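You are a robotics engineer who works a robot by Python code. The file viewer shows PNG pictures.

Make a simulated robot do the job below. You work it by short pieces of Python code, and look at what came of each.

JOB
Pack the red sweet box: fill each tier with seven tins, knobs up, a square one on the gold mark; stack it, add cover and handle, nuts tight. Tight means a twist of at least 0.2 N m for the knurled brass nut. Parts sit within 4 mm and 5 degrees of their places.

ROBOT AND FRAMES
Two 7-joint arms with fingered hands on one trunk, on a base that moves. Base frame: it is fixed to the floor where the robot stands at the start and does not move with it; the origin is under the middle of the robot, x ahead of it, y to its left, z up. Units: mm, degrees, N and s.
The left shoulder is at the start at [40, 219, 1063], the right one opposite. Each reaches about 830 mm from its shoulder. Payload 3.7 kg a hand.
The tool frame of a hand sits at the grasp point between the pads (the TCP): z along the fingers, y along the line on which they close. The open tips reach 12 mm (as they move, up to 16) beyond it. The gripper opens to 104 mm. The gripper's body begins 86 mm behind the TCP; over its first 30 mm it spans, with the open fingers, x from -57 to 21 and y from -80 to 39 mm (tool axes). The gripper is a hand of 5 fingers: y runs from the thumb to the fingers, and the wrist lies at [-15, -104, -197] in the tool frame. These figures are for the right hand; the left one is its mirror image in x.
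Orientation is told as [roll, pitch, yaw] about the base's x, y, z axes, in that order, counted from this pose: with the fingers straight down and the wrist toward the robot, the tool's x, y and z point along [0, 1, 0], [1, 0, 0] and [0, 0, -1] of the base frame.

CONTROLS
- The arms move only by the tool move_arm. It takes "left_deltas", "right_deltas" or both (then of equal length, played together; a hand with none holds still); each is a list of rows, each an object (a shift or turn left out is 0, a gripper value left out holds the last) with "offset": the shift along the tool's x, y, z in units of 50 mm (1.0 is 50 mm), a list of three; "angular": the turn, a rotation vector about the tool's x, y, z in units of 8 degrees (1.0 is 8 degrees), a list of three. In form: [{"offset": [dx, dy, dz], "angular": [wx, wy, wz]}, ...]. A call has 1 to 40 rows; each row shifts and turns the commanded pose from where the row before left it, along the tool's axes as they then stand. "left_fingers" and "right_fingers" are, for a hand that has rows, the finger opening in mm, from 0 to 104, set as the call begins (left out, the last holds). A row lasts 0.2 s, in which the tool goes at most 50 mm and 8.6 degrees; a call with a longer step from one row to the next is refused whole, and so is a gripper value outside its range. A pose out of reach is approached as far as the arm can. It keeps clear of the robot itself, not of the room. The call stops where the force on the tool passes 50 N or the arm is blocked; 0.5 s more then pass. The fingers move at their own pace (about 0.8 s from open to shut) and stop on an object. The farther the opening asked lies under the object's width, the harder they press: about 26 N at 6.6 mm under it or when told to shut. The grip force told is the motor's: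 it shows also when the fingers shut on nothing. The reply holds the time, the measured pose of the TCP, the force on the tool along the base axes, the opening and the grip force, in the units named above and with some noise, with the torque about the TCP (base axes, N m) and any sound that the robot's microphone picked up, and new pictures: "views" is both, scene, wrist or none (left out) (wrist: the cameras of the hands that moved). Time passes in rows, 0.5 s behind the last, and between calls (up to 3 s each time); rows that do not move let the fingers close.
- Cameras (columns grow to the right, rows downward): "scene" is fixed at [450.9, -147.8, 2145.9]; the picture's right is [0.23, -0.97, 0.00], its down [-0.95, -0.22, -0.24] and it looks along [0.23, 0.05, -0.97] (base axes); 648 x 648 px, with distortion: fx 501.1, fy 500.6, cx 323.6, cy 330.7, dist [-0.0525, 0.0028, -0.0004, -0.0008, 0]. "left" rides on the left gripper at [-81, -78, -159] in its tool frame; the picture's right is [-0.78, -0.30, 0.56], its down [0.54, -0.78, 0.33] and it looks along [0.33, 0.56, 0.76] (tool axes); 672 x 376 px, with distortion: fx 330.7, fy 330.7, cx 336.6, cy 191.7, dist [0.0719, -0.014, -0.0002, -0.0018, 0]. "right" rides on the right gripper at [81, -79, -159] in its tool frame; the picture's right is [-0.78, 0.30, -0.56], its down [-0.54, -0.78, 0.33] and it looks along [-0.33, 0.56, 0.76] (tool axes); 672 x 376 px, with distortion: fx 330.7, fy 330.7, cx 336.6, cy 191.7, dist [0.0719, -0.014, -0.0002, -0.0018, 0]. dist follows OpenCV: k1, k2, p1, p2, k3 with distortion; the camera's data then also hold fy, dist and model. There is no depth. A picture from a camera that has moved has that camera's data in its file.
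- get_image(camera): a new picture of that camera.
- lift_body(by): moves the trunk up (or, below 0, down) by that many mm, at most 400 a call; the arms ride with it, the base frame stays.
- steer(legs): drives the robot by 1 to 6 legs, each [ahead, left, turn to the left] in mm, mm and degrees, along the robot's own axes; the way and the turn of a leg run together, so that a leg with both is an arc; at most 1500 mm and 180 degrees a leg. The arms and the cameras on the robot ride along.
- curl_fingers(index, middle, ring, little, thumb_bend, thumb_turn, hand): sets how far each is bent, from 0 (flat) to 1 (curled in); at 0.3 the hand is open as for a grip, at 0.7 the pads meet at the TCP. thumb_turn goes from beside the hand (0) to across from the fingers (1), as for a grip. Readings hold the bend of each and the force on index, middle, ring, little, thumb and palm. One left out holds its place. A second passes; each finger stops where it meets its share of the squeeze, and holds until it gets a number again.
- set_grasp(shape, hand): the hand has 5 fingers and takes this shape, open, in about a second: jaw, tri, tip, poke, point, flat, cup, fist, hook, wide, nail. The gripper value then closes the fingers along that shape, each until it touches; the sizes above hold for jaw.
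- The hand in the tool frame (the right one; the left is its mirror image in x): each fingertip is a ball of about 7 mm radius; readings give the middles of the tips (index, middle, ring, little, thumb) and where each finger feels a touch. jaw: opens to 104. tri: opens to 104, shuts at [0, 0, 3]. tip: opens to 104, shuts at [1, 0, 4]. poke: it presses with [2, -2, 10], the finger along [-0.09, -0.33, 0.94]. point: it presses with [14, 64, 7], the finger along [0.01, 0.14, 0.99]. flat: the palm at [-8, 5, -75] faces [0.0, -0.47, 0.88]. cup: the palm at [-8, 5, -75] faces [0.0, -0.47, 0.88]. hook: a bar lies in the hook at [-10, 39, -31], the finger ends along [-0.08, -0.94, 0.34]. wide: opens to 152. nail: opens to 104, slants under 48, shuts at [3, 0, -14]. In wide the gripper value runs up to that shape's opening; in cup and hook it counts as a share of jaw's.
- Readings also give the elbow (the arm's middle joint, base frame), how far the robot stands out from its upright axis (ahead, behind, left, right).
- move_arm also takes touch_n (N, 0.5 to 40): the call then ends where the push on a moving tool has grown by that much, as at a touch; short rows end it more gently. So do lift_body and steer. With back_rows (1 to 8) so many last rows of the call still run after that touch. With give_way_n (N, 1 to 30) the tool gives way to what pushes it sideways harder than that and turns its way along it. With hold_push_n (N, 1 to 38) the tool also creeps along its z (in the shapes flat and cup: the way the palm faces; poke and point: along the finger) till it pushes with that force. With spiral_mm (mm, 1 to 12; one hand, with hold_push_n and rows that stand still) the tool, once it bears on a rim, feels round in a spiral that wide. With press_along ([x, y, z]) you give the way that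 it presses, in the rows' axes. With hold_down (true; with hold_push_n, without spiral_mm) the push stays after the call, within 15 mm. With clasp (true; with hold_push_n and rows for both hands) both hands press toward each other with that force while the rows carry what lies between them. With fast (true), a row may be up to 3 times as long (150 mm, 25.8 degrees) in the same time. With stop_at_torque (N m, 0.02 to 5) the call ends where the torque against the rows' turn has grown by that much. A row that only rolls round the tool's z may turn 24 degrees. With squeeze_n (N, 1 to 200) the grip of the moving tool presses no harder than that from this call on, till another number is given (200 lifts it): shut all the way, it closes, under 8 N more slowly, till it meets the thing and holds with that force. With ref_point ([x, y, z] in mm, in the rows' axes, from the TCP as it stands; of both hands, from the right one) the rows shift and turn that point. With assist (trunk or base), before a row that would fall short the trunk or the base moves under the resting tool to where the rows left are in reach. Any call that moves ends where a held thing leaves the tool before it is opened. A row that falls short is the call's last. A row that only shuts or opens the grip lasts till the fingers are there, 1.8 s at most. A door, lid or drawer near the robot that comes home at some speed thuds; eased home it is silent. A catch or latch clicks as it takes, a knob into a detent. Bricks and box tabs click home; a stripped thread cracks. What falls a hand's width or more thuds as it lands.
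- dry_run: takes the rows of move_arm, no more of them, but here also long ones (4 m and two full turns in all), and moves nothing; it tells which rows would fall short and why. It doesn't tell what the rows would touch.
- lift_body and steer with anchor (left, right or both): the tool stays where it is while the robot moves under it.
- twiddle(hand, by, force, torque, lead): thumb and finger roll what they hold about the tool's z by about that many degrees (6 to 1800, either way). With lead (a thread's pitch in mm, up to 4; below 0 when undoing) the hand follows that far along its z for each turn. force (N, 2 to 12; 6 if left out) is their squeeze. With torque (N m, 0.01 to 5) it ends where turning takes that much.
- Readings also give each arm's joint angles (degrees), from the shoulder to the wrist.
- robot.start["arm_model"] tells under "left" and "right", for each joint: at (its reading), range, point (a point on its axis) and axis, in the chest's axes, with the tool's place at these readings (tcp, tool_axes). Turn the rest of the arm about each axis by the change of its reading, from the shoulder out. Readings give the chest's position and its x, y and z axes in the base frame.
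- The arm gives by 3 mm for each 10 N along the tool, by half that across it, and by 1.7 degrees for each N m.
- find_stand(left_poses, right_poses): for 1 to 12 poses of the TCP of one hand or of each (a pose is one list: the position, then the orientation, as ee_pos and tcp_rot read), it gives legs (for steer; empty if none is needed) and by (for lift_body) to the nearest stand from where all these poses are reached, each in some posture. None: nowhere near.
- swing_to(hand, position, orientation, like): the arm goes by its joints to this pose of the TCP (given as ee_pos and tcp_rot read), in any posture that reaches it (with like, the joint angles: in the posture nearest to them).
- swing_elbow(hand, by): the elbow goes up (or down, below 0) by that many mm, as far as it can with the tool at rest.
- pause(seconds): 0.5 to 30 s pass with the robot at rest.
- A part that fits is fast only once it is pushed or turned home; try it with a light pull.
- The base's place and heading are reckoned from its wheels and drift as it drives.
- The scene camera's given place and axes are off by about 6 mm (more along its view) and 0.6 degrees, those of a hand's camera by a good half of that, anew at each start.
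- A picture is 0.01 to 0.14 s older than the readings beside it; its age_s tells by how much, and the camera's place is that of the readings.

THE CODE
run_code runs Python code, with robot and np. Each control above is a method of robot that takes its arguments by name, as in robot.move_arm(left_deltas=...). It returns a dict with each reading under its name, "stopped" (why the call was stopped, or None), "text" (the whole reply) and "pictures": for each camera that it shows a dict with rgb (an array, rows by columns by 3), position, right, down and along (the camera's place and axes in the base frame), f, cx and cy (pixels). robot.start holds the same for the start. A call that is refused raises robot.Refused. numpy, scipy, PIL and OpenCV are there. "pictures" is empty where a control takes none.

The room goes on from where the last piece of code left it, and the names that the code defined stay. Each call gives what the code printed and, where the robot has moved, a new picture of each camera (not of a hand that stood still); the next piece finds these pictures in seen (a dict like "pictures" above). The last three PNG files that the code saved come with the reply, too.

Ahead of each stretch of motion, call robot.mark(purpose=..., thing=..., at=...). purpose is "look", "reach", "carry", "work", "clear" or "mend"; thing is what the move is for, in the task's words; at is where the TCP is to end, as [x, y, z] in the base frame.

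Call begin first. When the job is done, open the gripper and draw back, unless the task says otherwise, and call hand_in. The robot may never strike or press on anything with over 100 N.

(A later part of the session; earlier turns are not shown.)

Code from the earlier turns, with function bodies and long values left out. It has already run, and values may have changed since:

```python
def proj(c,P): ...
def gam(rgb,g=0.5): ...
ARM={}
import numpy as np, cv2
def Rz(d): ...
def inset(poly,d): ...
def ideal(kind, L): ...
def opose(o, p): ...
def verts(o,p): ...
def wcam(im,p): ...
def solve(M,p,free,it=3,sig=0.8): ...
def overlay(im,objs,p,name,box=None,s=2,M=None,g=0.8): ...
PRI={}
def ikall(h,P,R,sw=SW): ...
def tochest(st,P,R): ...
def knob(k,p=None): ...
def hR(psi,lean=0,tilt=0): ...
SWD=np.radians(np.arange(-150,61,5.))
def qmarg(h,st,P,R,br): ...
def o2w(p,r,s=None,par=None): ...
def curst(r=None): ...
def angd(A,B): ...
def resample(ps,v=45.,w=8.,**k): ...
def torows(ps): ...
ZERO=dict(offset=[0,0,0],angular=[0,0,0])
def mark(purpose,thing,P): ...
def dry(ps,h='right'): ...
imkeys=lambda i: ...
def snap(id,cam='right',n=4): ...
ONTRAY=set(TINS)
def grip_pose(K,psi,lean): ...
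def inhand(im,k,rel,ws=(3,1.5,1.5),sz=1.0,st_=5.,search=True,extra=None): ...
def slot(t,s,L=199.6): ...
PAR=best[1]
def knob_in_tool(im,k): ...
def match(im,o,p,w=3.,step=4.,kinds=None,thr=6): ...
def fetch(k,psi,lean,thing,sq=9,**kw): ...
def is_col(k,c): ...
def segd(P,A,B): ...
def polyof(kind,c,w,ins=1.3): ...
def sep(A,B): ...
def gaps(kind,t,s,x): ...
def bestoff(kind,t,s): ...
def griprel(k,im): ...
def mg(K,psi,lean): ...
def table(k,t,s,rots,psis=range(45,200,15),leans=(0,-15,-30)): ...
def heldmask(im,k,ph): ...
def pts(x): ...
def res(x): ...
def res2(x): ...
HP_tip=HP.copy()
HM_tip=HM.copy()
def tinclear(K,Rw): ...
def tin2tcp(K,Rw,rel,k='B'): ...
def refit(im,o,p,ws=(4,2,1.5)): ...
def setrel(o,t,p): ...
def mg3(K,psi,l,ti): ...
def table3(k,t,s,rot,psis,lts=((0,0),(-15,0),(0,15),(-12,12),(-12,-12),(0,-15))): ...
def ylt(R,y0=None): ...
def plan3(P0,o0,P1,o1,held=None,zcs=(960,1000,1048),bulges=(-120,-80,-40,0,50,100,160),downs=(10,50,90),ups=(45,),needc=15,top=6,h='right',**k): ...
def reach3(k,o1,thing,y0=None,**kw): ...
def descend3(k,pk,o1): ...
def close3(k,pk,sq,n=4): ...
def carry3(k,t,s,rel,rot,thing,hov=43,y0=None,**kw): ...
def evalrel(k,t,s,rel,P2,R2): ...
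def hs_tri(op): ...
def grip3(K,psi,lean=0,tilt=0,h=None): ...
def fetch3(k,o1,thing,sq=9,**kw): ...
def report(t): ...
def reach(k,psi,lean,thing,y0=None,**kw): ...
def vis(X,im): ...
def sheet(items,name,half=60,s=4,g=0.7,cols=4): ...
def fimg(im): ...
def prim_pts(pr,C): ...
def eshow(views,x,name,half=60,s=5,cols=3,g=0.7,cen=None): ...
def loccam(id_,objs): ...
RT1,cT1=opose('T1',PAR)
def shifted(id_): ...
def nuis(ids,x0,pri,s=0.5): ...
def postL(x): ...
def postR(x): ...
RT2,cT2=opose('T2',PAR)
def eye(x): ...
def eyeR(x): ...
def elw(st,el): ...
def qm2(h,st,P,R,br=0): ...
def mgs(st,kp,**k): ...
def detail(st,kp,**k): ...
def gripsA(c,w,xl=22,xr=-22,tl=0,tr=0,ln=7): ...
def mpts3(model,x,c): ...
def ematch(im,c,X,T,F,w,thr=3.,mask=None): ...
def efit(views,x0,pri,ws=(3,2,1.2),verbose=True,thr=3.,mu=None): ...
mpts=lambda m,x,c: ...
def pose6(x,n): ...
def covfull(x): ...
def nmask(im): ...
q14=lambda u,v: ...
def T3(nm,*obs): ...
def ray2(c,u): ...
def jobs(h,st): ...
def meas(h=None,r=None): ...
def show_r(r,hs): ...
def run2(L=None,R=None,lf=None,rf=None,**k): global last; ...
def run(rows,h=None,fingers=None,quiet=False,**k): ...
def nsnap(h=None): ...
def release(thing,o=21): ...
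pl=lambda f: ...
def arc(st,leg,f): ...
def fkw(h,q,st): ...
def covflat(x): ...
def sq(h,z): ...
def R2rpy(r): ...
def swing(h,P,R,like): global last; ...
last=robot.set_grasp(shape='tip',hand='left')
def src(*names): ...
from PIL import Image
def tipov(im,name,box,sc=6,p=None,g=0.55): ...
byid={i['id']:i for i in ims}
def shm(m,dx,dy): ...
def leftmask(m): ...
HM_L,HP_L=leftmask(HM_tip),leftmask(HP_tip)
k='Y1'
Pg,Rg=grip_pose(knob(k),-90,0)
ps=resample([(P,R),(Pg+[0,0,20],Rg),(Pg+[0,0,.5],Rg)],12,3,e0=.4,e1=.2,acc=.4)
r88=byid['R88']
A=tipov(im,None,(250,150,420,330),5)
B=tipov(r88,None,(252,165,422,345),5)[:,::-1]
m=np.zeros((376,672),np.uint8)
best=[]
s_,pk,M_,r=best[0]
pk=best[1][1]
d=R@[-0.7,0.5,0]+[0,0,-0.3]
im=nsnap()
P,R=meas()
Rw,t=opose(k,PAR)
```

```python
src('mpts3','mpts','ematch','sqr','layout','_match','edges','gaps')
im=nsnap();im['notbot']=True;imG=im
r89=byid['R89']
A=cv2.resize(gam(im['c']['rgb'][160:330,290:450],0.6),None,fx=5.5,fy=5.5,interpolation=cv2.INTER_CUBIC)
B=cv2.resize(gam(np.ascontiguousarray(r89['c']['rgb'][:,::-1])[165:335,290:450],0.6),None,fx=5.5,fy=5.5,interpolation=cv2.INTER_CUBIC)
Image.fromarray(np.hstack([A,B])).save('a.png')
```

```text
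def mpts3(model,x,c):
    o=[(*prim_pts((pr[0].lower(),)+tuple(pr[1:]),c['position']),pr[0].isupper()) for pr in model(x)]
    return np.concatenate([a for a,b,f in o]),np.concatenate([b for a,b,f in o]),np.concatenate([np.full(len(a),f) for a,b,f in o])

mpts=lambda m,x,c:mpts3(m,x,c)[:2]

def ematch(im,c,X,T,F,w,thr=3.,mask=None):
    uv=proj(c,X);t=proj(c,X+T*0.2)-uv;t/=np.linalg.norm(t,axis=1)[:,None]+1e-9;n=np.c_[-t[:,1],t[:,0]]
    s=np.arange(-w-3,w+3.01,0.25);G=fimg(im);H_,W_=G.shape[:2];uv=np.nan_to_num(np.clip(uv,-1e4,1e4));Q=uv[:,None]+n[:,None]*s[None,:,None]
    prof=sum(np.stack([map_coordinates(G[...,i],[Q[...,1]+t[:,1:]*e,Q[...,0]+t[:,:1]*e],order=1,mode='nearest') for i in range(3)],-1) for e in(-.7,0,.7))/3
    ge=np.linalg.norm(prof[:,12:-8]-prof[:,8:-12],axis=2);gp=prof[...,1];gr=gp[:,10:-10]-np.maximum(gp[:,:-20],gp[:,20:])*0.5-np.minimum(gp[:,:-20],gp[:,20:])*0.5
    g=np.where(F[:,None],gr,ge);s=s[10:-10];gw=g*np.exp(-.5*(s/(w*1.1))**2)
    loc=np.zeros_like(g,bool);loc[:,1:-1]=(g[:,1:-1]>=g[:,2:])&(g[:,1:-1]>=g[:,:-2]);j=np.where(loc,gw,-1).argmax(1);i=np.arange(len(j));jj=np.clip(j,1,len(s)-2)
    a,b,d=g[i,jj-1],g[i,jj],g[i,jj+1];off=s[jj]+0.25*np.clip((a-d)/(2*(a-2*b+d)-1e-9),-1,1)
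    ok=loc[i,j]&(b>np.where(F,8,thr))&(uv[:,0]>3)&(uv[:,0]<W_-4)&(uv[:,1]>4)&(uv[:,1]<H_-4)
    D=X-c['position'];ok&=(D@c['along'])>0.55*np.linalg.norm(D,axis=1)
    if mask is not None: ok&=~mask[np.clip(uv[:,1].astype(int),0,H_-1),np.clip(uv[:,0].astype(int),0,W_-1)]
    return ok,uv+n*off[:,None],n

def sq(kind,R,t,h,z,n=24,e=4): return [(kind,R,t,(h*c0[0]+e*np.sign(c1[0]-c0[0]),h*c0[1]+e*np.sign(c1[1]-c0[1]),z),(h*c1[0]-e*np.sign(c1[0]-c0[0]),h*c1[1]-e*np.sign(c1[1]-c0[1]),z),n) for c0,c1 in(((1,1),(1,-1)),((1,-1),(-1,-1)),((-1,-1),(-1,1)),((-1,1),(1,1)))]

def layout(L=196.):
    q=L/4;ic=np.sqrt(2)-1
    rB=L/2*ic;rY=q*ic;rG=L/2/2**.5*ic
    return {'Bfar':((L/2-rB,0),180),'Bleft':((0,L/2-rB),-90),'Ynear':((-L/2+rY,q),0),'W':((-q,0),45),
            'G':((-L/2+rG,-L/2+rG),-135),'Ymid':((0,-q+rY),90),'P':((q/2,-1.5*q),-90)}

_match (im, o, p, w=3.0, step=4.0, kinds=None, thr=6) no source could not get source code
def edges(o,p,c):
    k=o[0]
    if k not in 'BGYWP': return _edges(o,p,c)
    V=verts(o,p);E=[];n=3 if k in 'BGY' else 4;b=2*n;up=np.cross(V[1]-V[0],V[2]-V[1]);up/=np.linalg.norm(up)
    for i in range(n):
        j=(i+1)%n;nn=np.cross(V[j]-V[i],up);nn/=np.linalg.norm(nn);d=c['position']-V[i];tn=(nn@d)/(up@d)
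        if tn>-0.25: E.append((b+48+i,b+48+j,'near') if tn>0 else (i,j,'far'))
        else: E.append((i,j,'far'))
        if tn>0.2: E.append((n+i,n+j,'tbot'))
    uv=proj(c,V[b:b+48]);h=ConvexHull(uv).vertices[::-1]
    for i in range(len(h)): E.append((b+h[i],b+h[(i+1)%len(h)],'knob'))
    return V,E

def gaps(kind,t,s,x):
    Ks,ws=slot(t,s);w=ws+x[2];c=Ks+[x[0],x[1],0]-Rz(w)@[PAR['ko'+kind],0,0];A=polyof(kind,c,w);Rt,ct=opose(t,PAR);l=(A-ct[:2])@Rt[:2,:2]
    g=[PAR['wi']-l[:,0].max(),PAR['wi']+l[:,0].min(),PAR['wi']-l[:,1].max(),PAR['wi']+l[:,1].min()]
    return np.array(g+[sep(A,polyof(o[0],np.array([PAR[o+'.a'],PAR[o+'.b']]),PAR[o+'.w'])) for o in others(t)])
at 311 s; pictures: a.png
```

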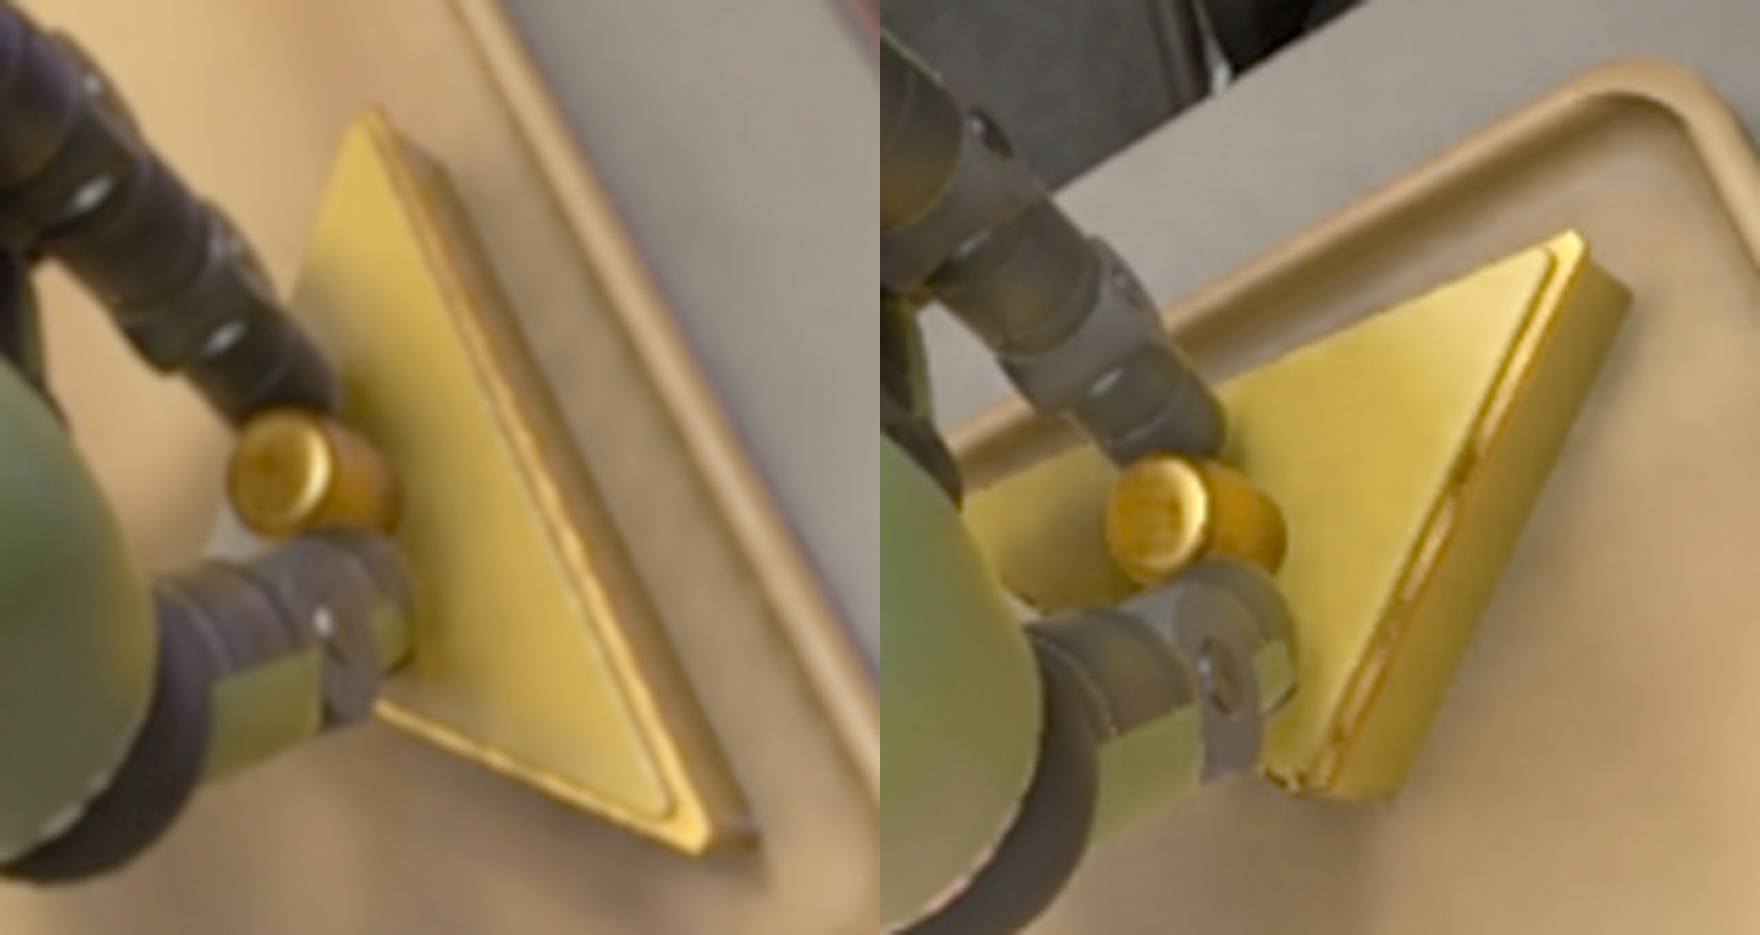

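```python
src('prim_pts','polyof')
print(polyof('Y',np.zeros(3),0), verts('Y1',PAR)[:6]-opose('Y1',PAR)[1])
```

```text
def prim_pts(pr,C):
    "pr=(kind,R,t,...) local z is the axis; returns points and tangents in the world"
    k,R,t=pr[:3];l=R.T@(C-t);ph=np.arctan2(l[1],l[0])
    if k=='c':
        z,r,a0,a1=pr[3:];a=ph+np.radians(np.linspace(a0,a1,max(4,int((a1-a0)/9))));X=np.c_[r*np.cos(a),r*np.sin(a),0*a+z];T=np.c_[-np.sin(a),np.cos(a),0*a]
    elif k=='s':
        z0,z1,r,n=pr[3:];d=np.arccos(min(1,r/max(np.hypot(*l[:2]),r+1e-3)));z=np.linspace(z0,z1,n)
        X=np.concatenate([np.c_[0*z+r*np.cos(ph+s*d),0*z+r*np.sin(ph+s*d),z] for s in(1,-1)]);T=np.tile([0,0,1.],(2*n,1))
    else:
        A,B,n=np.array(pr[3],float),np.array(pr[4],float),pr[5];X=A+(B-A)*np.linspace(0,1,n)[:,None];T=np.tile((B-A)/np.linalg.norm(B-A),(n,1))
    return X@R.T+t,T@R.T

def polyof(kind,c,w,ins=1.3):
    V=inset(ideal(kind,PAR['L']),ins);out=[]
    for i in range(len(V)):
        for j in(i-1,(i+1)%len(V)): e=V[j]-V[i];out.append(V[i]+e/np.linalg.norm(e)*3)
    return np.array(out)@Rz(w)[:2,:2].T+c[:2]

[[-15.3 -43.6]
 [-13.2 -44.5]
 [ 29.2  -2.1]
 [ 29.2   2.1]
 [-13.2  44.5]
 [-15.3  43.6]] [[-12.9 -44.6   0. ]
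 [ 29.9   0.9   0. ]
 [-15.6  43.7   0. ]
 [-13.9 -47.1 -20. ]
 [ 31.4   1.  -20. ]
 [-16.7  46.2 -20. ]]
at 311 s; pictures: none, as the robot has not moved
```

```python
def tinmodel(kind,name,C):
    def m(x):
        R,t=pose6(x,name);t=t-R@[PAR['ko'+kind],0,0];pr=[];l=m.l if hasattr(m,'l') else R.T@(C-t);m.l=l
        V0=ideal(kind,PAR['L']);n=len(V0);Vn=inset(V0,x['ri']);Vf=inset(V0,x['fi'])
        for i in range(n):
            j=(i+1)%n;e=V0[j]-V0[i];Ln=np.linalg.norm(e);e=e/Ln;nn=np.array([e[1],-e[0]])
            if nn@V0[i]<0: nn=-nn
            tn=nn@(l[:2]-V0[i])/l[2];N=int(Ln/2.2)
            if tn>-0.2: pr.append(('L',R,t,(*(Vn[i]+4*e),x['rz']),(*(Vn[j]-4*e),x['rz']),N))
            else: pr.append(('l',R,t,(*(Vf[i]+4*e),0),(*(Vf[j]-4*e),0),N))
        K=t+R@[PAR['ko'+kind],0,0]
        pr+=[('c',R,K,x['kz'],x['kR'],95,265),('s',R,K,3,12,x['kR'],7)]
        return pr
    return m
def cam0(im):
    pp=dict(PAR)
    for f in imkeys(im['id']): pp[f]=0.
    return wcam(im,pp)
base=dict(ri=1.2,rz=-1.,fi=2.33,kz=14.5,kR=6.8)
def tinfit(im,kind,K,w,mask,pri=None,x0=None,ws=(3,2,1.2),tilt=(0,0),verbose=True):
    c=cam0(im);x=dict(x0 or base);x.update(ta=K[0],tb=K[1],tz=K[2],tw=w,trx=tilt[0],try_=0);x['try']=tilt[1]
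    V=[(im,c,tinmodel(kind,'t',c['position']),mask)];x=efit(V,x,pri or dict(ta=2,tb=2,tw=4),ws=ws,verbose=verbose);return x,V
mG=np.zeros((376,672),np.uint8);cv2.fillPoly(mG,[np.array([(0,245),(215,110),(260,115),(320,175),(344,205),(353,225),(351,235),(332,235),(328,256),(350,255),(364,261),(368,280),(359,288),(357,294),(320,335),(200,376),(0,376)])],1);mG=mG.astype(bool)
res=[]
for dw in(0,2,4):
  for db in(0,2):
    x,V=tinfit(imG,'Y',knob('Y1')+[0,db,0],1+dw,mG)
x,V=tinfit(imG,'Y',[x['ta'],x['tb'],x['tz']],x['tw'],mG,pri=dict(ta=2,tb=2,tw=4,ri=.5,fi=.5,kz=.5,kR=.3,tz=1))
eshow(V,x,'a.png',85,6,1,0.6);P,R=meas();print(R.T@(np.array([x['ta'],x['tb'],x['tz']])-P))
```

```text
n [78] res 0.28 ta=600.33(0.05) tb=273.19(0.10) tw=0.48(0.12)
n [78] res 0.29 ta=600.32(0.05) tb=273.22(0.10) tw=0.50(0.12)
n [40] res 0.55 ta=601.74(0.08) tb=271.50(0.23) tw=3.18(0.14)
n [78] res 0.28 ta=600.33(0.05) tb=273.19(0.10) tw=0.50(0.12)
n [40] res 0.54 ta=601.72(0.08) tb=271.39(0.25) tw=3.21(0.14)
n [54] res 0.58 ta=601.69(0.07) tb=273.19(0.13) tw=3.06(0.13)
n [70] res 0.53 ta=601.37(0.46) tb=274.02(0.57) tw=2.76(0.13) ri=1.41(0.19) fi=3.42(0.34) kz=14.75(0.39) kR=7.89(0.16) tz=887.18(0.90)
[-0.4 -4.2 11.6]
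at 311 s; pictures: a.png
```

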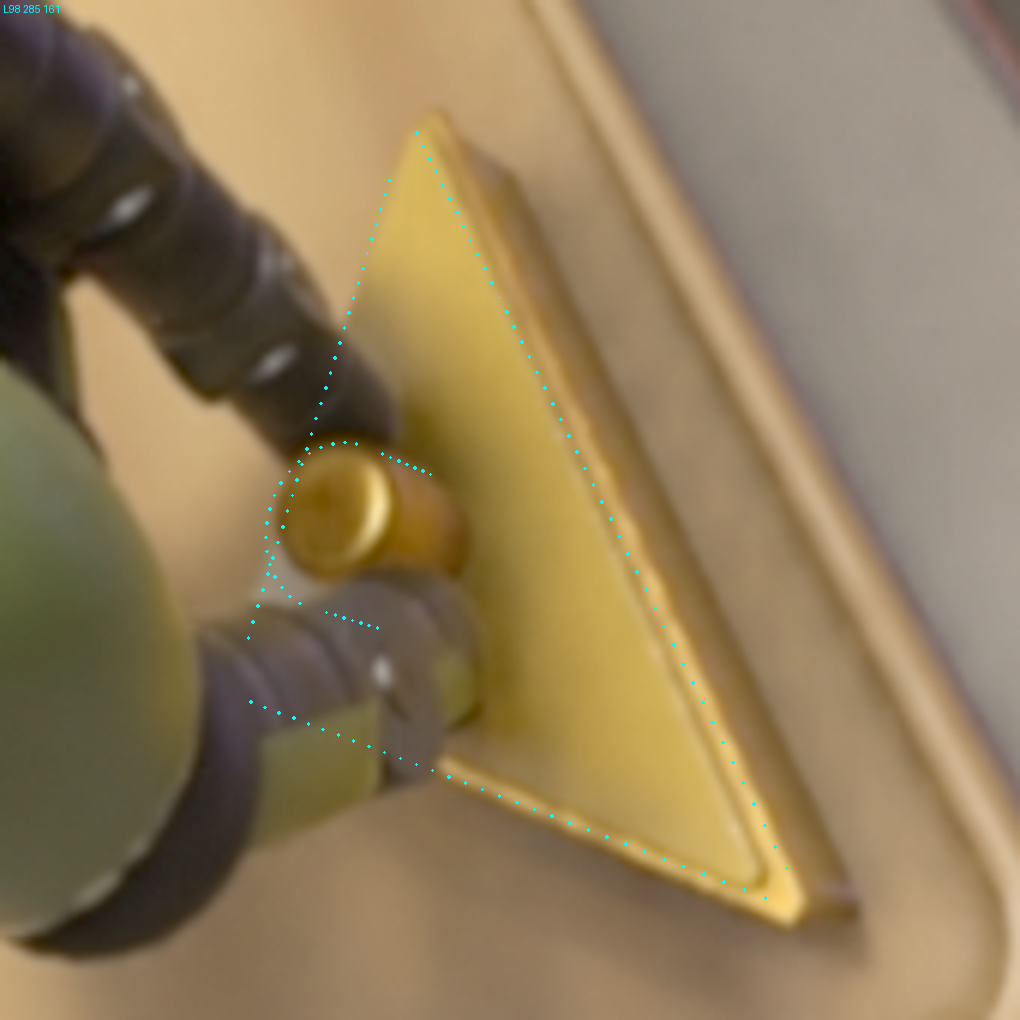

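```python
x,V=tinfit(imG,'Y',[600.33,273.2,887.2],0.5,mG,pri=dict(ta=2,tb=2,tw=4,ri=.5,fi=.5,kz=.5,kR=.3,tz=1),ws=(1.5,1.2))
eshow(V,x,'a.png',85,6,1,0.6);P,R=meas();print(R.T@(np.array([x['ta'],x['tb'],x['tz']])-P));xY=x
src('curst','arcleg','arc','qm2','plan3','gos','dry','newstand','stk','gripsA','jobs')
print(curst())
```

```text
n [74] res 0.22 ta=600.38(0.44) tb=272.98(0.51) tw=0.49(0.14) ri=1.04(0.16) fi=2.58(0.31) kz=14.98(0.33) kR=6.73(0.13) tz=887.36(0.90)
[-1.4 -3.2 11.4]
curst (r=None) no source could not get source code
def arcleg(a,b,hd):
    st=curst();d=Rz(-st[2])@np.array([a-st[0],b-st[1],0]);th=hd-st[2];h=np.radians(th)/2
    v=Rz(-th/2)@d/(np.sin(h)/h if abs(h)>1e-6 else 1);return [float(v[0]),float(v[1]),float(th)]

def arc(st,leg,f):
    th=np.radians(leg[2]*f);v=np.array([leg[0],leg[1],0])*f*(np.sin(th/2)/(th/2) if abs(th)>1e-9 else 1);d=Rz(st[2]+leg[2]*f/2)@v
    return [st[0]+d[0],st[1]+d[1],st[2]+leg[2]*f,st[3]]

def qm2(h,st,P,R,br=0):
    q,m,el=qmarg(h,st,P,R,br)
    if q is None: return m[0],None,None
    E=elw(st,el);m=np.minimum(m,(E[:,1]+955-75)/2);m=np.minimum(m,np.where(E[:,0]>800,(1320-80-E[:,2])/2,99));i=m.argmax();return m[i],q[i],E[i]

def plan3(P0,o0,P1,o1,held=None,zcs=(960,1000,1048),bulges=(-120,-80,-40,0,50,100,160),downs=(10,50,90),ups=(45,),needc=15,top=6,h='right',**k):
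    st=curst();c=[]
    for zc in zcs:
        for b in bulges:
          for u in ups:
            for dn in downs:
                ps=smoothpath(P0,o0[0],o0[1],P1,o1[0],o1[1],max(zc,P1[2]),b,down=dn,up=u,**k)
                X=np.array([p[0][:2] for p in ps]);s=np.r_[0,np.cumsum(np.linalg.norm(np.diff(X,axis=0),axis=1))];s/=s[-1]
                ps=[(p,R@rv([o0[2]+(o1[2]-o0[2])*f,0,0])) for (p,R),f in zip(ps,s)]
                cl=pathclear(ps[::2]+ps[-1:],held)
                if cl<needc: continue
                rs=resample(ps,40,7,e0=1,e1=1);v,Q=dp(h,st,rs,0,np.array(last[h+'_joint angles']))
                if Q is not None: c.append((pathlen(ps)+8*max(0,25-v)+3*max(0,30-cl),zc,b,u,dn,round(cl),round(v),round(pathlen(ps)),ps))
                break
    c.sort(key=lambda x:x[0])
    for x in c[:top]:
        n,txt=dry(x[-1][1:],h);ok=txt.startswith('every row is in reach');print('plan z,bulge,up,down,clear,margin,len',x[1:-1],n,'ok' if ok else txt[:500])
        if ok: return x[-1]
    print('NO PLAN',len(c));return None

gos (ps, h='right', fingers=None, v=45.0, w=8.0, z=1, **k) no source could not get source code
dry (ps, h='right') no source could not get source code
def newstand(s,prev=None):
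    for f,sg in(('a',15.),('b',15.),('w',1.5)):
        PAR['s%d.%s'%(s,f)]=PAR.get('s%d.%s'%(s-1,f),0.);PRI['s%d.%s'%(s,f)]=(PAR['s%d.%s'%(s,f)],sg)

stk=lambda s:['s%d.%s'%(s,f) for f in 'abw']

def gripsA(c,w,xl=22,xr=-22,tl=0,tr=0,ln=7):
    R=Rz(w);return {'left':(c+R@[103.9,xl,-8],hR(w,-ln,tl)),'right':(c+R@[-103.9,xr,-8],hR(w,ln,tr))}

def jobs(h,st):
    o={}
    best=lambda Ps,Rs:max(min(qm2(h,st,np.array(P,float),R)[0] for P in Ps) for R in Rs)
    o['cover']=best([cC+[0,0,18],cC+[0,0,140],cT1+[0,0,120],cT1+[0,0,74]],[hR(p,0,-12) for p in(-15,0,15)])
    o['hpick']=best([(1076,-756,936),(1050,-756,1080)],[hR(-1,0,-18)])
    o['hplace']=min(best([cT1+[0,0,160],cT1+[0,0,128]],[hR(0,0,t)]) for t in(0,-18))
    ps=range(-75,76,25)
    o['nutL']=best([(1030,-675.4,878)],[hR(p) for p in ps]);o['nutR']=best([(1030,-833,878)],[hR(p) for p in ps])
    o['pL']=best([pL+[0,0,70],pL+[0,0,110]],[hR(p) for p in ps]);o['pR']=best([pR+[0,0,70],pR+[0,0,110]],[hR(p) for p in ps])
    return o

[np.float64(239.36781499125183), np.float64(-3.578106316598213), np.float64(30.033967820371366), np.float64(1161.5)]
at 311 s; pictures: a.png
```

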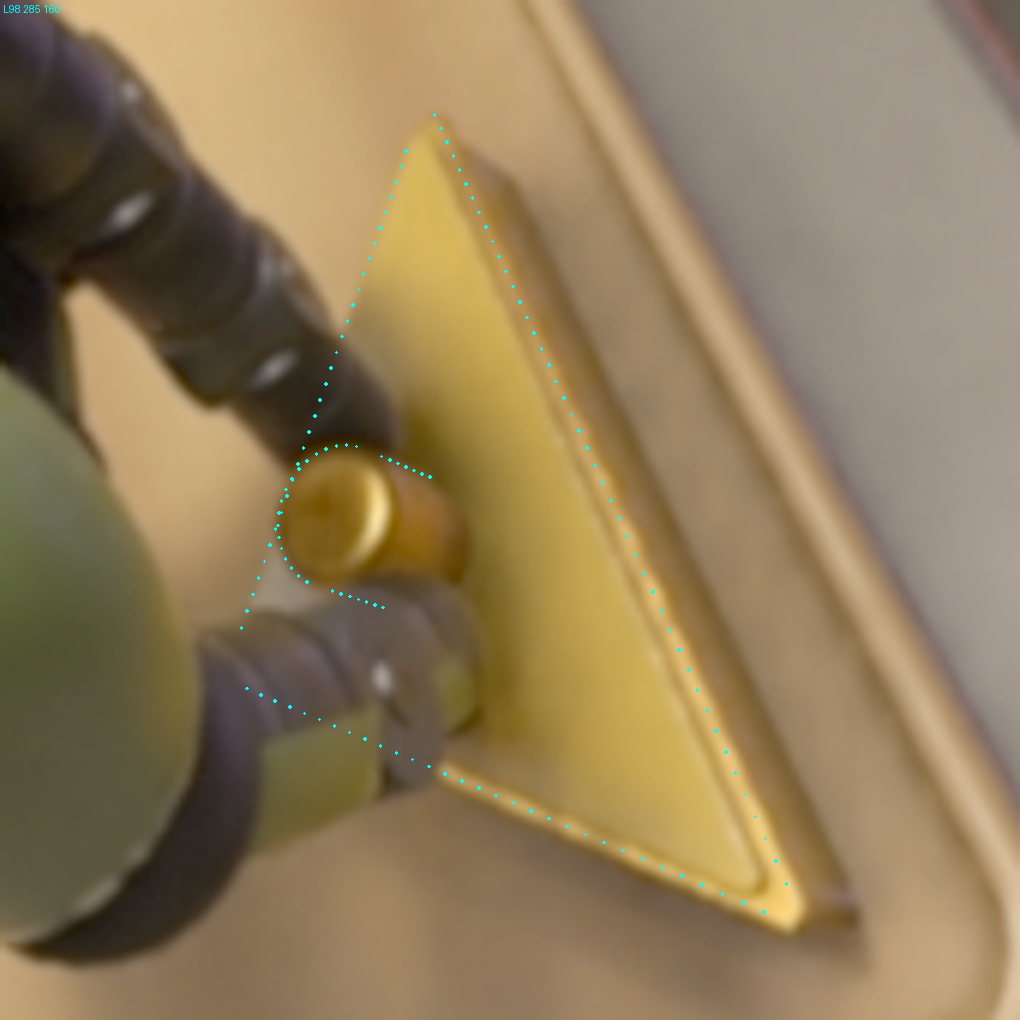

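```python
base.update({k_:xY[k_] for k_ in base})
P,R=meas();Rw=Rz(xY['tw']);Kw=np.array([xY['ta'],xY['tb'],xY['tz']]);rel=(R.T@(Kw-Rw@[PAR['koY'],0,0]-P),R.T@Rw);relK=R.T@(Kw-P)
def legto(st,a,b,hd):
    d=Rz(-st[2])@np.array([a-st[0],b-st[1],0]);th=hd-st[2];h=np.radians(th)/2
    v=Rz(-th/2)@d/(np.sin(h)/h if abs(h)>1e-6 else 1);return [float(v[0]),float(v[1]),float(th)]
st=curst();wp=[(234,-125,10),(234,-248,-10),(245,-370,-30)];legs=[];Pr,Rr=meas('right');print(Pr,ylt(Rr),last['right_joint angles'])
s_=list(st);trk=[]
for w_ in wp:
    l=legto(s_,*w_);legs.append(l);trk+=[arc(s_,l,f) for f in(.25,.5,.75,1)];s_=arc(s_,l,1)
print(np.round(legs,1))
for s_ in trk:
    o=[qm2('right',s_,Pr,Rr),qm2('right',s_,np.array([515,-800,1010.]),hR(0)),qm2('right',s_,np.array([530,-800,1010.]),hR(-20))]
    print(np.round(s_[:3]),[(round(m),None if e is None else np.round(e).tolist()) for m,q,e in o])
stF=trk[-1]
Ks,ws=slot('T2','Ynear');print(Ks,ws)
for cz in(1160,1200,1225):
  s_=[*stF[:3],cz]
  print(cz,[ (psi,round(qm2('left',s_,Ks+[0,0,dz],hR(psi))[0])) for psi in(-90,) for dz in (12,60,100)], round(qm2('left',s_,np.array([600,-520,990.]),hR(-90))[0]), round(qm2('right',s_,np.array([515,-800,1010.]),hR(0))[0]))
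```

```text
[ 591.2 -769.6  998.7] [-35.1   0.    0. ] [106.9, 131.5, -69.5, 54.9, 71.8, -74.0, -18.4]
[[ -46.8 -112.8  -20. ]
 [  -0.  -123.6  -20. ]
 [  52.3 -111.4  -20. ]]
[242. -34.  25.] [(23, [374.0, -509.0, 1036.0]), (5, [343.0, -529.0, 1213.0]), (22, [352.0, -524.0, 1081.0])]
[242. -65.  20.] [(23, [332.0, -546.0, 1029.0]), (21, [292.0, -565.0, 1108.0]), (20, [317.0, -554.0, 1053.0])]
[239. -95.  15.] [(23, [291.0, -586.0, 1037.0]), (21, [257.0, -596.0, 1086.0]), (20, [284.0, -586.0, 1038.0])]
[ 234. -125.   10.] [(27, [225.0, -639.0, 1124.0]), (23, [230.0, -628.0, 1070.0]), (22, [252.0, -619.0, 1033.0])]
[ 238. -156.    5.] [(33, [212.0, -677.0, 1141.0]), (25, [191.0, -662.0, 1086.0]), (24, [182.0, -661.0, 1095.0])]
[ 239. -186.    0.] [(34, [208.0, -706.0, 1242.0]), (29, [159.0, -697.0, 1113.0]), (30, [156.0, -698.0, 1128.0])]
[ 238. -217.   -5.] [(31, [217.0, -731.0, 1283.0]), (35, [135.0, -733.0, 1147.0]), (33, [137.0, -730.0, 1208.0])]
[ 234. -248.  -10.] [(30, [220.0, -765.0, 1284.0]), (35, [125.0, -758.0, 1247.0]), (30, [147.0, -749.0, 1290.0])]
[ 241. -278.  -15.] [(27, [227.0, -794.0, 1285.0]), (31, [131.0, -778.0, 1289.0]), (26, [152.0, -772.0, 1312.0])]
[ 245. -309.  -20.] [(25, [235.0, -820.0, 1286.0]), (27, [136.0, -801.0, 1311.0]), (23, [162.0, -793.0, 1332.0])]
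[ 246. -339.  -25.] [(15, [245.0, -842.0, 1286.0]), (25, [137.0, -830.0, 1312.0]), (22, [159.0, -832.0, 1315.0])]
[ 245. -370.  -30.] [(15, [256.0, -851.0, 1304.0]), (16, [147.0, -848.0, 1332.0]), (15, [171.0, -847.0, 1334.0])]
[ 588.8 -701.   893.2] -1.27
1160 [(-90, 35), (-90, 36), (-90, 36)] 18 16
1200 [(-90, 35), (-90, 36), (-90, 36)] 18 18
1225 [(-90, 35), (-90, 35), (-90, 36)] 18 22
at 311 s; pictures: none, as the robot has not moved
```

```python
def elset(h,st,P,R,step=3,mm=3):
    q,m,el=qmarg(h,st,P,R,0)
    if q is None: return print('none')
    E=elw(st,el);ok=np.where(m>mm)[0]
    print(' | '.join('%d: %d %d %d'%(m[i],*E[i]) for i in ok[::step]))
print('elbow now',o2w(last['right_elbow'],np.eye(3))[0])
for cz in(1160,1225):
    s_=[*stF[:3],cz];print('chest',cz)
    print('anchor');elset('right',s_,Pr,Rr)
    print('wait');elset('right',s_,np.array([515,-800,1010.]),hR(0))
    g=gripsA(cT2,-1.27);print('grip');elset('right',s_,*g['right'])
    g=gripsA(cT2+[0,0,130],-1.27);print('lifted');elset('right',s_,*g['right'])
    g=gripsA(cT1+[0,0,130],0.6);print('over T1');elset('right',s_,*g['right'])
    g=gripsA(cT1+[0,0,47],0.6);print('on T1');elset('right',s_,*g['right'])
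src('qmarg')
```

```text
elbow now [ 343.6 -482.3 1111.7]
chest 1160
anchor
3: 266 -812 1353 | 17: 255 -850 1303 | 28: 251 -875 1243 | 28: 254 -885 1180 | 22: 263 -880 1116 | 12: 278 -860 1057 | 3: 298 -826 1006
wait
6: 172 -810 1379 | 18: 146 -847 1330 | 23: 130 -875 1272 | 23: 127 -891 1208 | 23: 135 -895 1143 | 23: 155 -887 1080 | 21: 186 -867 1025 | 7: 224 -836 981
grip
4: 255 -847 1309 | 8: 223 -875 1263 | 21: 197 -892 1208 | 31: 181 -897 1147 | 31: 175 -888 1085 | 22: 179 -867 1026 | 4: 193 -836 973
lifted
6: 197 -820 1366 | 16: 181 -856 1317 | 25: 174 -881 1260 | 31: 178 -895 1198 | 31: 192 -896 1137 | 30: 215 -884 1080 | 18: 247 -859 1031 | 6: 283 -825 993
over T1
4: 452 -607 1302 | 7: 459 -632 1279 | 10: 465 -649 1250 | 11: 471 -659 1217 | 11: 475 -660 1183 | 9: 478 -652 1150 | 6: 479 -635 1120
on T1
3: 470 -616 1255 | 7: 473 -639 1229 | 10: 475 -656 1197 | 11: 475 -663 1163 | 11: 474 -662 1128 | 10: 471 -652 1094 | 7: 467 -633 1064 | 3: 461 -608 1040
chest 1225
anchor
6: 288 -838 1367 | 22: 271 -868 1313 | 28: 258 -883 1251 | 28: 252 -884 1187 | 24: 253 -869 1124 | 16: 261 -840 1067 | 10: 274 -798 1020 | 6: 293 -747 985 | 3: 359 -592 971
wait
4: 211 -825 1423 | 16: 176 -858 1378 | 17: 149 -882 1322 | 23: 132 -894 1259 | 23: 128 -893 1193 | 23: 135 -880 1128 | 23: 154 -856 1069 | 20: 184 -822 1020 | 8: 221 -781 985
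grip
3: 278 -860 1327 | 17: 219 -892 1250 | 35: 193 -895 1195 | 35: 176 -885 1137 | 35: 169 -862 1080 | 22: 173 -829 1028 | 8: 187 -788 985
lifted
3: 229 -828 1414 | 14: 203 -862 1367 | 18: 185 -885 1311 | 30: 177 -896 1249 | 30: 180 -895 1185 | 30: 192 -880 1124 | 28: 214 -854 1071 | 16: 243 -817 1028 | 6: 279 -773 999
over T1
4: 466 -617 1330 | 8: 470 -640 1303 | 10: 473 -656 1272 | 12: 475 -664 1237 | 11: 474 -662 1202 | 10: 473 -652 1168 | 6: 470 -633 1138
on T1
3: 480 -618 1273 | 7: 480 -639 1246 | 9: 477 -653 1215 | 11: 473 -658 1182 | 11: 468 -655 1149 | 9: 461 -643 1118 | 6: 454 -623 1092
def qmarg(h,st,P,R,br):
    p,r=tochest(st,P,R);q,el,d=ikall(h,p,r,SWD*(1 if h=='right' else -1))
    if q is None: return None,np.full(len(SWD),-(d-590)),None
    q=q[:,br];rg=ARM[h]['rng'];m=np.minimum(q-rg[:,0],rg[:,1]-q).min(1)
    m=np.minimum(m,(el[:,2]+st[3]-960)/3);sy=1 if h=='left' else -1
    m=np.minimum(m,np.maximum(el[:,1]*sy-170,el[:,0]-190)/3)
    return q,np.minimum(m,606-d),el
at 311 s; pictures: none, as the robot has not moved
```

```python
S=snap('Sx1','scene',4);cS=wcam(S,PAR)
I=cv2.resize(gam(S['c']['rgb'][330:648,400:648],0.45),None,fx=4,fy=4,interpolation=cv2.INTER_CUBIC)
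for bb,col in((-960,(0,255,255)),):
  for z in(0,500,1000,1200):
    uv=proj(cS,np.array([[a,bb,z] for a in np.linspace(-300,700,21)],float));cv2.polylines(I,[((uv+.5-[400,330])*4).astype(np.int32)],False,col,1,cv2.LINE_AA)
  for a in(0,200,400):
    uv=proj(cS,np.array([[a,bb,z] for z in np.linspace(0,1200,21)],float));cv2.polylines(I,[((uv+.5-[400,330])*4).astype(np.int32)],False,col,1,cv2.LINE_AA)
Image.fromarray(I).save('a.png')
poses=[(cT2,-1.27),(cT2+[0,0,130],-1.27),((cT2+cT1)/2+[0,0,130],0),(cT1+[0,0,130],0.6),(cT1+[0,0,47],0.6)]
for b in(-370,-350,-330,-310):
  row=[]
  for hd in(-20,-25,-30,-35,-40):
    s_=[245,b,hd,1200];ml=min(qm2('left',s_,*gripsA(c,w)['left'])[0] for c,w in poses);mr=min(qm2('right',s_,*gripsA(c,w)['right'])[0] for c,w in poses)
    q,m,el=qmarg('right',s_,*gripsA(*poses[0])['right'],0);e=elw(s_,el)[m>0][:,1].min()
    row.append('%d: L%2d R%2d e%d'%(hd,ml,mr,e))
  print(b,' | '.join(row))
```

```text
-370 -20: L-6 R15 e-907 | -25: L 6 R16 e-903 | -30: L16 R11 e-896 | -35: L24 R 4 e-887 | -40: L32 R-3 e-876
-350 -20: L-35 R18 e-887 | -25: L-3 R20 e-883 | -30: L 9 R14 e-877 | -35: L19 R 6 e-868 | -40: L28 R-1 e-857
-330 -20: L-52 R23 e-867 | -25: L-36 R24 e-863 | -30: L-2 R16 e-857 | -35: L13 R 9 e-848 | -40: L23 R 1 e-838
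-310 -20: L-70 R28 e-847 | -25: L-53 R26 e-843 | -30: L-36 R19 e-837 | -35: L-2 R11 e-828 | -40: L15 R 3 e-818
at 311 s; pictures: a.png
```

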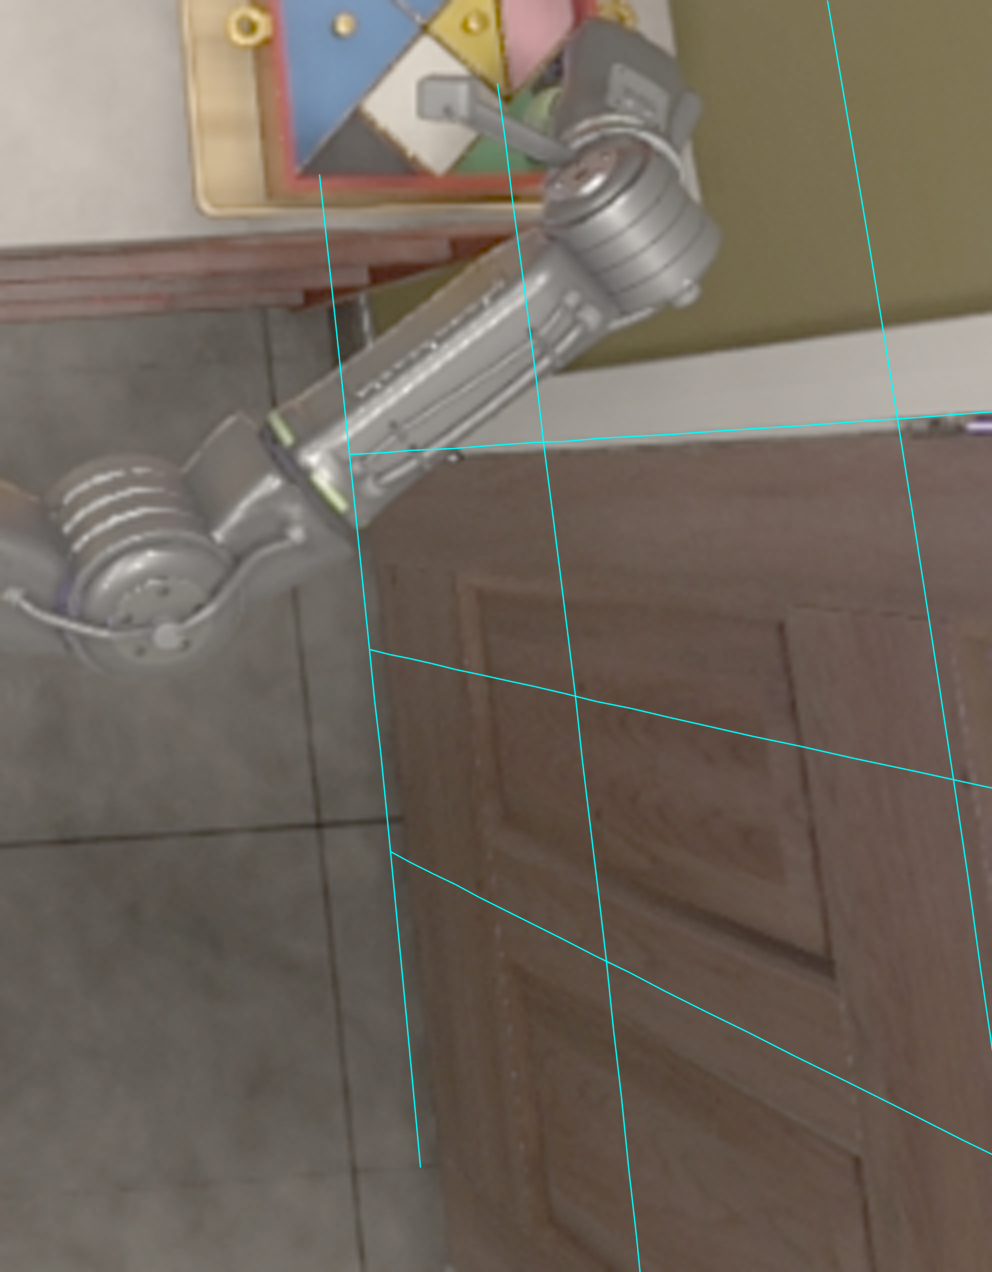

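```python
print(ARM['left']['rng'].T,ARM['right']['rng'].T)
for s_ in ([245,-352,-31,1160],[245,-352,-31,1225],[255,-352,-31,1200]):
  print(s_)
  for c,w in poses:
    g=gripsA(c,w);o=[]
    for h in('left','right'):
        m,q,e=qm2(h,s_,*g[h]);p,r=tochest(s_,*g[h]);qq,el,d=ikall(h,p,r,SWD*(1 if h=='right' else -1));o.append('%s m%d d%d q%s e%s'%(h[0],m,d,np.round(q).astype(int).tolist(),np.round(e).astype(int).tolist()))
    print('  ',*o)
print({k_:v for k_,v in last.items() if 'stand' in k_ or 'chest' in k_ or 'base' in k_})
```

```text
[[ -66.  -23. -147.    2. -164. -115. -172.]
 [ 170.  147.  147.  144.  164.  115.  172.]] [[ -66.  -23. -147.    2. -164. -115. -172.]
 [ 170.  147.  147.  144.  164.  115.  172.]]
[245, -352, -31, 1160]
   l m14 d580 q[82, -9, -89, 44, 46, -77, 91] e[619, -403, 1121] r m16 d387 q[42, 49, -38, 109, 64, -72, 14] e[179, -841, 1011]
   l m13 d581 q[98, -9, -91, 44, 61, -84, 86] e[618, -404, 1205] r m18 d389 q[55, 41, -26, 109, 68, -96, 16] e[240, -843, 1035]
   l m42 d530 q[105, 22, -105, 67, 71, -73, 83] e[693, -251, 1235] r m37 d432 q[113, 26, -108, 98, 88, -48, 48] e[338, -804, 1270]
   l m48 d557 q[101, 39, -98, 56, 73, -65, 56] e[704, -160, 1206] r m12 d552 q[99, -10, -90, 58, 78, -61, 44] e[466, -651, 1207]
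   l m52 d553 q[88, 40, -90, 58, 62, -61, 59] e[707, -156, 1152] r m12 d548 q[88, -10, -91, 60, 68, -57, 47] e[468, -655, 1152]
[245, -352, -31, 1225]
   l m11 d590 q[76, -12, -92, 37, 44, -70, 92] e[603, -410, 1153] r m27 d403 q[34, 47, -38, 105, 58, -65, 10] e[169, -824, 1048]
   l m14 d577 q[90, -8, -90, 46, 54, -81, 89] e[624, -402, 1228] r m25 d383 q[43, 41, -23, 110, 62, -90, 12] e[219, -827, 1060]
   l m43 d526 q[96, 23, -101, 69, 62, -71, 86] e[701, -249, 1254] r m38 d427 q[71, 24, -64, 99, 57, -76, 39] e[351, -802, 1135]
   l m52 d553 q[90, 40, -90, 58, 64, -62, 58] e[707, -156, 1226] r m13 d548 q[90, -10, -90, 60, 70, -58, 47] e[469, -656, 1226]
   l m46 d559 q[86, 38, -100, 55, 65, -51, 64] e[707, -165, 1204] r m12 d554 q[80, -11, -91, 57, 61, -53, 47] e[466, -649, 1172]
[255, -352, -31, 1200]
   l m13 d581 q[79, -10, -91, 44, 44, -75, 94] e[623, -404, 1140] r m23 d388 q[35, 49, -36, 109, 60, -68, 11] e[172, -830, 1031]
   l m14 d573 q[93, -8, -88, 48, 55, -84, 89] e[634, -400, 1216] r m22 d376 q[46, 42, -23, 112, 65, -93, 14] e[229, -834, 1047]
   l m41 d519 q[102, 23, -105, 71, 67, -71, 88] e[708, -247, 1257] r m35 d418 q[73, 25, -63, 101, 59, -79, 40] e[360, -807, 1122]
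   l m49 d544 q[96, 41, -97, 62, 68, -63, 61] e[716, -148, 1226] r m14 d539 q[92, -8, -88, 64, 70, -61, 48] e[475, -664, 1214]
   l m56 d547 q[83, 41, -88, 61, 58, -59, 63] e[715, -150, 1171] r m14 d541 q[82, -9, -90, 63, 61, -56, 49] e[474, -662, 1158]
{'stands out': [575.0, 346.0, 425.0, 890.0], 'chest position': [232.6, 62.9, 1161.5], 'chest axes': [[0.7011, 0.7131, 0.0002], [-0.7131, 0.7011, 0.0021], [0.0013, -0.0016, 1.0]]}
at 311 s; pictures: none, as the robot has not moved
```

```python
st=curst();wp=[(234,-120,9.7),(234,-238,-10.6),(245,-355,-31)];legs=[];s_=list(st)
for w_ in wp:
    l=legto(s_,*w_);legs.append(l);s_=arc(s_,l,1)
stF=s_
Pe=np.array([596,-500,985.]);d=Rz(st[2]-stF[2])@(Pe-[stF[0],stF[1],0]);Pn=d+[st[0],st[1],0];psn=-90+st[2]-stF[2];print(Pn,psn)
P,R=meas()
key=[(P,R),(P+[0,0,14],R),(P+[0,0,30],R)]+[(P+[0,0,30]+(Pn-P-[0,0,30])*np.array([f**1.5,f**1.5,1-(1-f)**1.5]),hR(-90.5+(psn+90.5)*f)) for f in np.linspace(0,1,9)[1:]]
ps=resample(key,22,6.5,e0=.2,e1=.3,acc=.3);print(len(ps),[round(qm2('left',st,*p)[0]) for p in ps])
n,txt=dry(ps[1:],'left');print(txt[:200])
if txt.startswith('every row'):
    ONTRAY.discard('Y1');mark('carry','small yellow tin',Ks+[0,0,12])
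    run(torows(ps));print(last['left_finger forces'],last['left_touch']);im=nsnap()
    P,R=meas();K=P+R@relK;Rw=R@rel[1];w=np.degrees(np.arctan2(Rw[1,0],Rw[0,0]))
    x,V=tinfit(im,'Y',K,w,mG,pri=dict(ta=1,tb=1,tz=.7,tw=4,trx=3,**{'try':3}));print(w,R.T@(np.array([x['ta'],x['tb'],x['tz']])-P));eshow(V,x,'a.png',85,5,1,0.6)
```

```text
[536.2 233.3 985. ] -28.966032179628634
15 [43, 43, 42, 41, 43, 45, 48, 43, 38, 33, 29, 24, 20, 17, 16]
every row is in reach
left fingertips at the last pose, as now bent (base frame): [[465.0, 366.0, 982.0], [455.0, 378.0, 1043.0], [456.0, 395.0, 1050.0], [458.0, 407.0, 1055.0], [441.0, 373.0, 983.0]]
L t=314.4 P [536.4 231.4 985.2] ylt [-28.9   0.3  -0.2] F [0.4, 0.6, -0.6] M [0.01, 0.01, 0.03] open 11.6 grip 6.5 [5.8, 0.0, 0.0, 0.1, 5.8, 0.0] q [111, 46, -109, 129, 81, -44, 30] elb [ 250.  501. 1241.]
[5.8, 0.0, 0.0, 0.1, 5.8, 0.0] [[-0.8, 4.2, 3.5], None, None, None, [-1.3, -8.1, 2.5]]
n [50] res 0.30 ta=533.86(0.27) tb=231.85(0.16) tz=973.18(0.43) tw=64.71(0.27) trx=3.22(0.79) try=0.23(0.52)
62.08551394730521 [-0.9 -2.5 12. ]
at 314 s; pictures: scene, left, a.png
```

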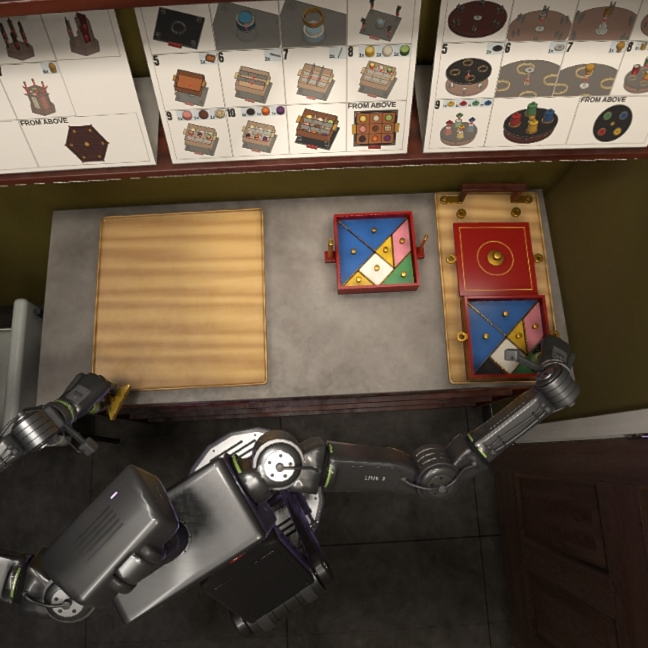

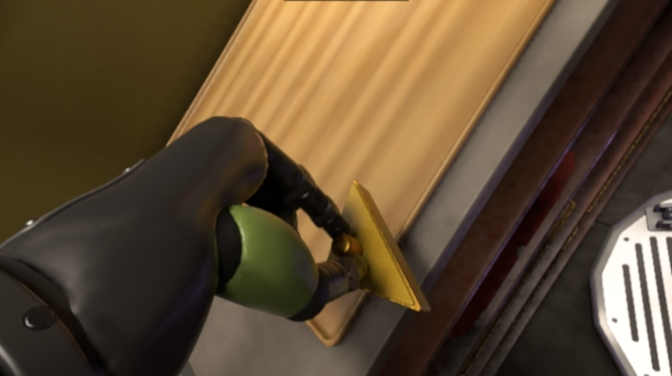

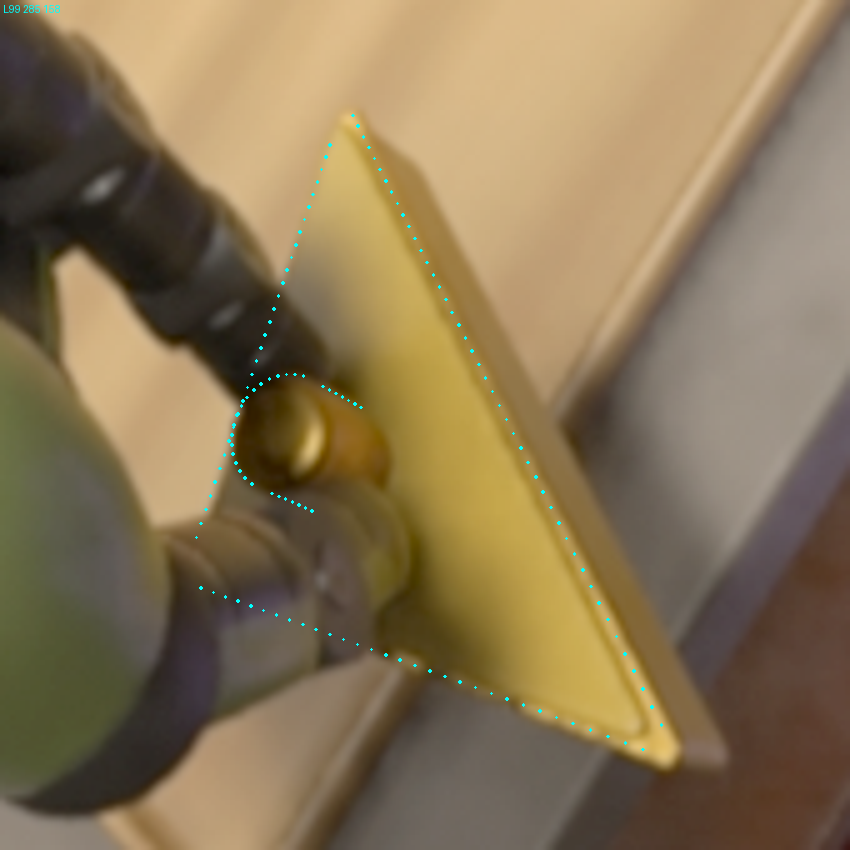

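```python
st=curst();legs=[];s_=list(st)
for w_ in wp:
    l=legto(s_,*w_);legs.append(l);s_=arc(s_,l,1)
print(np.round(legs,1))
last=robot.steer(legs=legs,anchor='right');print(last['stopped']);print(last['text'][:600])
show_r(last,['left','right']);print(curst())
```

```text
[[ -45.  -107.2  -20.3]
 [   0.9 -118.6  -20.3]
 [  52.1 -106.   -20.4]]
stopped in leg 2: the held thing left the tool; the commanded pose is now the measured one
clock: 321.5
left_ee_pos: [653.5, -41.3, 984.9]
left_tcp_rot: [0.1, 0.0, -51.0]
left_force: [0.6, 0.2, 0.6]
left_moment: [0.01, 0.03, 0.0]
left_opening: 0.0
left_grasp_force: 7.8
left_shape: tip
left_bend: [0.7, 0.98, 1.0, 1.0, 0.7, 1.0]
left_finger forces: [0.1, 0.0, 0.0, 0.1, 0.0, 0.0]
left_fingertips: [[-2.1, 3.3, 4.0], [8.4, -4.1, -54.7], [25.0, -5.5, -62.9], [35.7, -8.4, -67.8], [1.3, -5.6, 2.8]]
left_joint angles: [111.2, 45.4, -108.7, 128.5, 81.7, -44.6, 29.7]
left_elbow: [489.0, 316.6, 1238.9]
right_ee_pos: [781.0, -578.2, 999.3]
right_tcp_rot: [-0.4, 0.0, -19.0]
right_force: [0.0, -0.
L t=321.5 P [ 617.3 -216.2  984.9] ylt [-66.5   0.1   0. ] F [0.6, 0.2, 0.6] M [0.01, 0.03, 0.0] open 0.0 grip 7.8 [0.1, 0.0, 0.0, 0.1, 0.0, 0.0] q [111, 45, -109, 128, 82, -45, 30] elb [ 554.  173. 1239.]
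R t=321.5 P [ 597.1 -767.6  999.3] ylt [-34.5  -0.4  -0. ] F [0.0, -0.5, -0.7] M [-0.02, 0.01, -0.01] open 16.5 grip 0.0 [0.1, 0.0, 0.0, 0.0, 0.1, 0.0] q [106, 92, -98, 112, 65, -72, 49] elb [ 214. -757. 1159.]
  STOP: stopped in leg 2: the held thing left the tool; the commanded pose is now the measured one
  > heard: thud, thud, thud
[np.float64(237.71053097671947), np.float64(-222.7592720441652), np.float64(-7.473620109518338), np.float64(1159.1)]
at 322 s; pictures: scene, right, left
```

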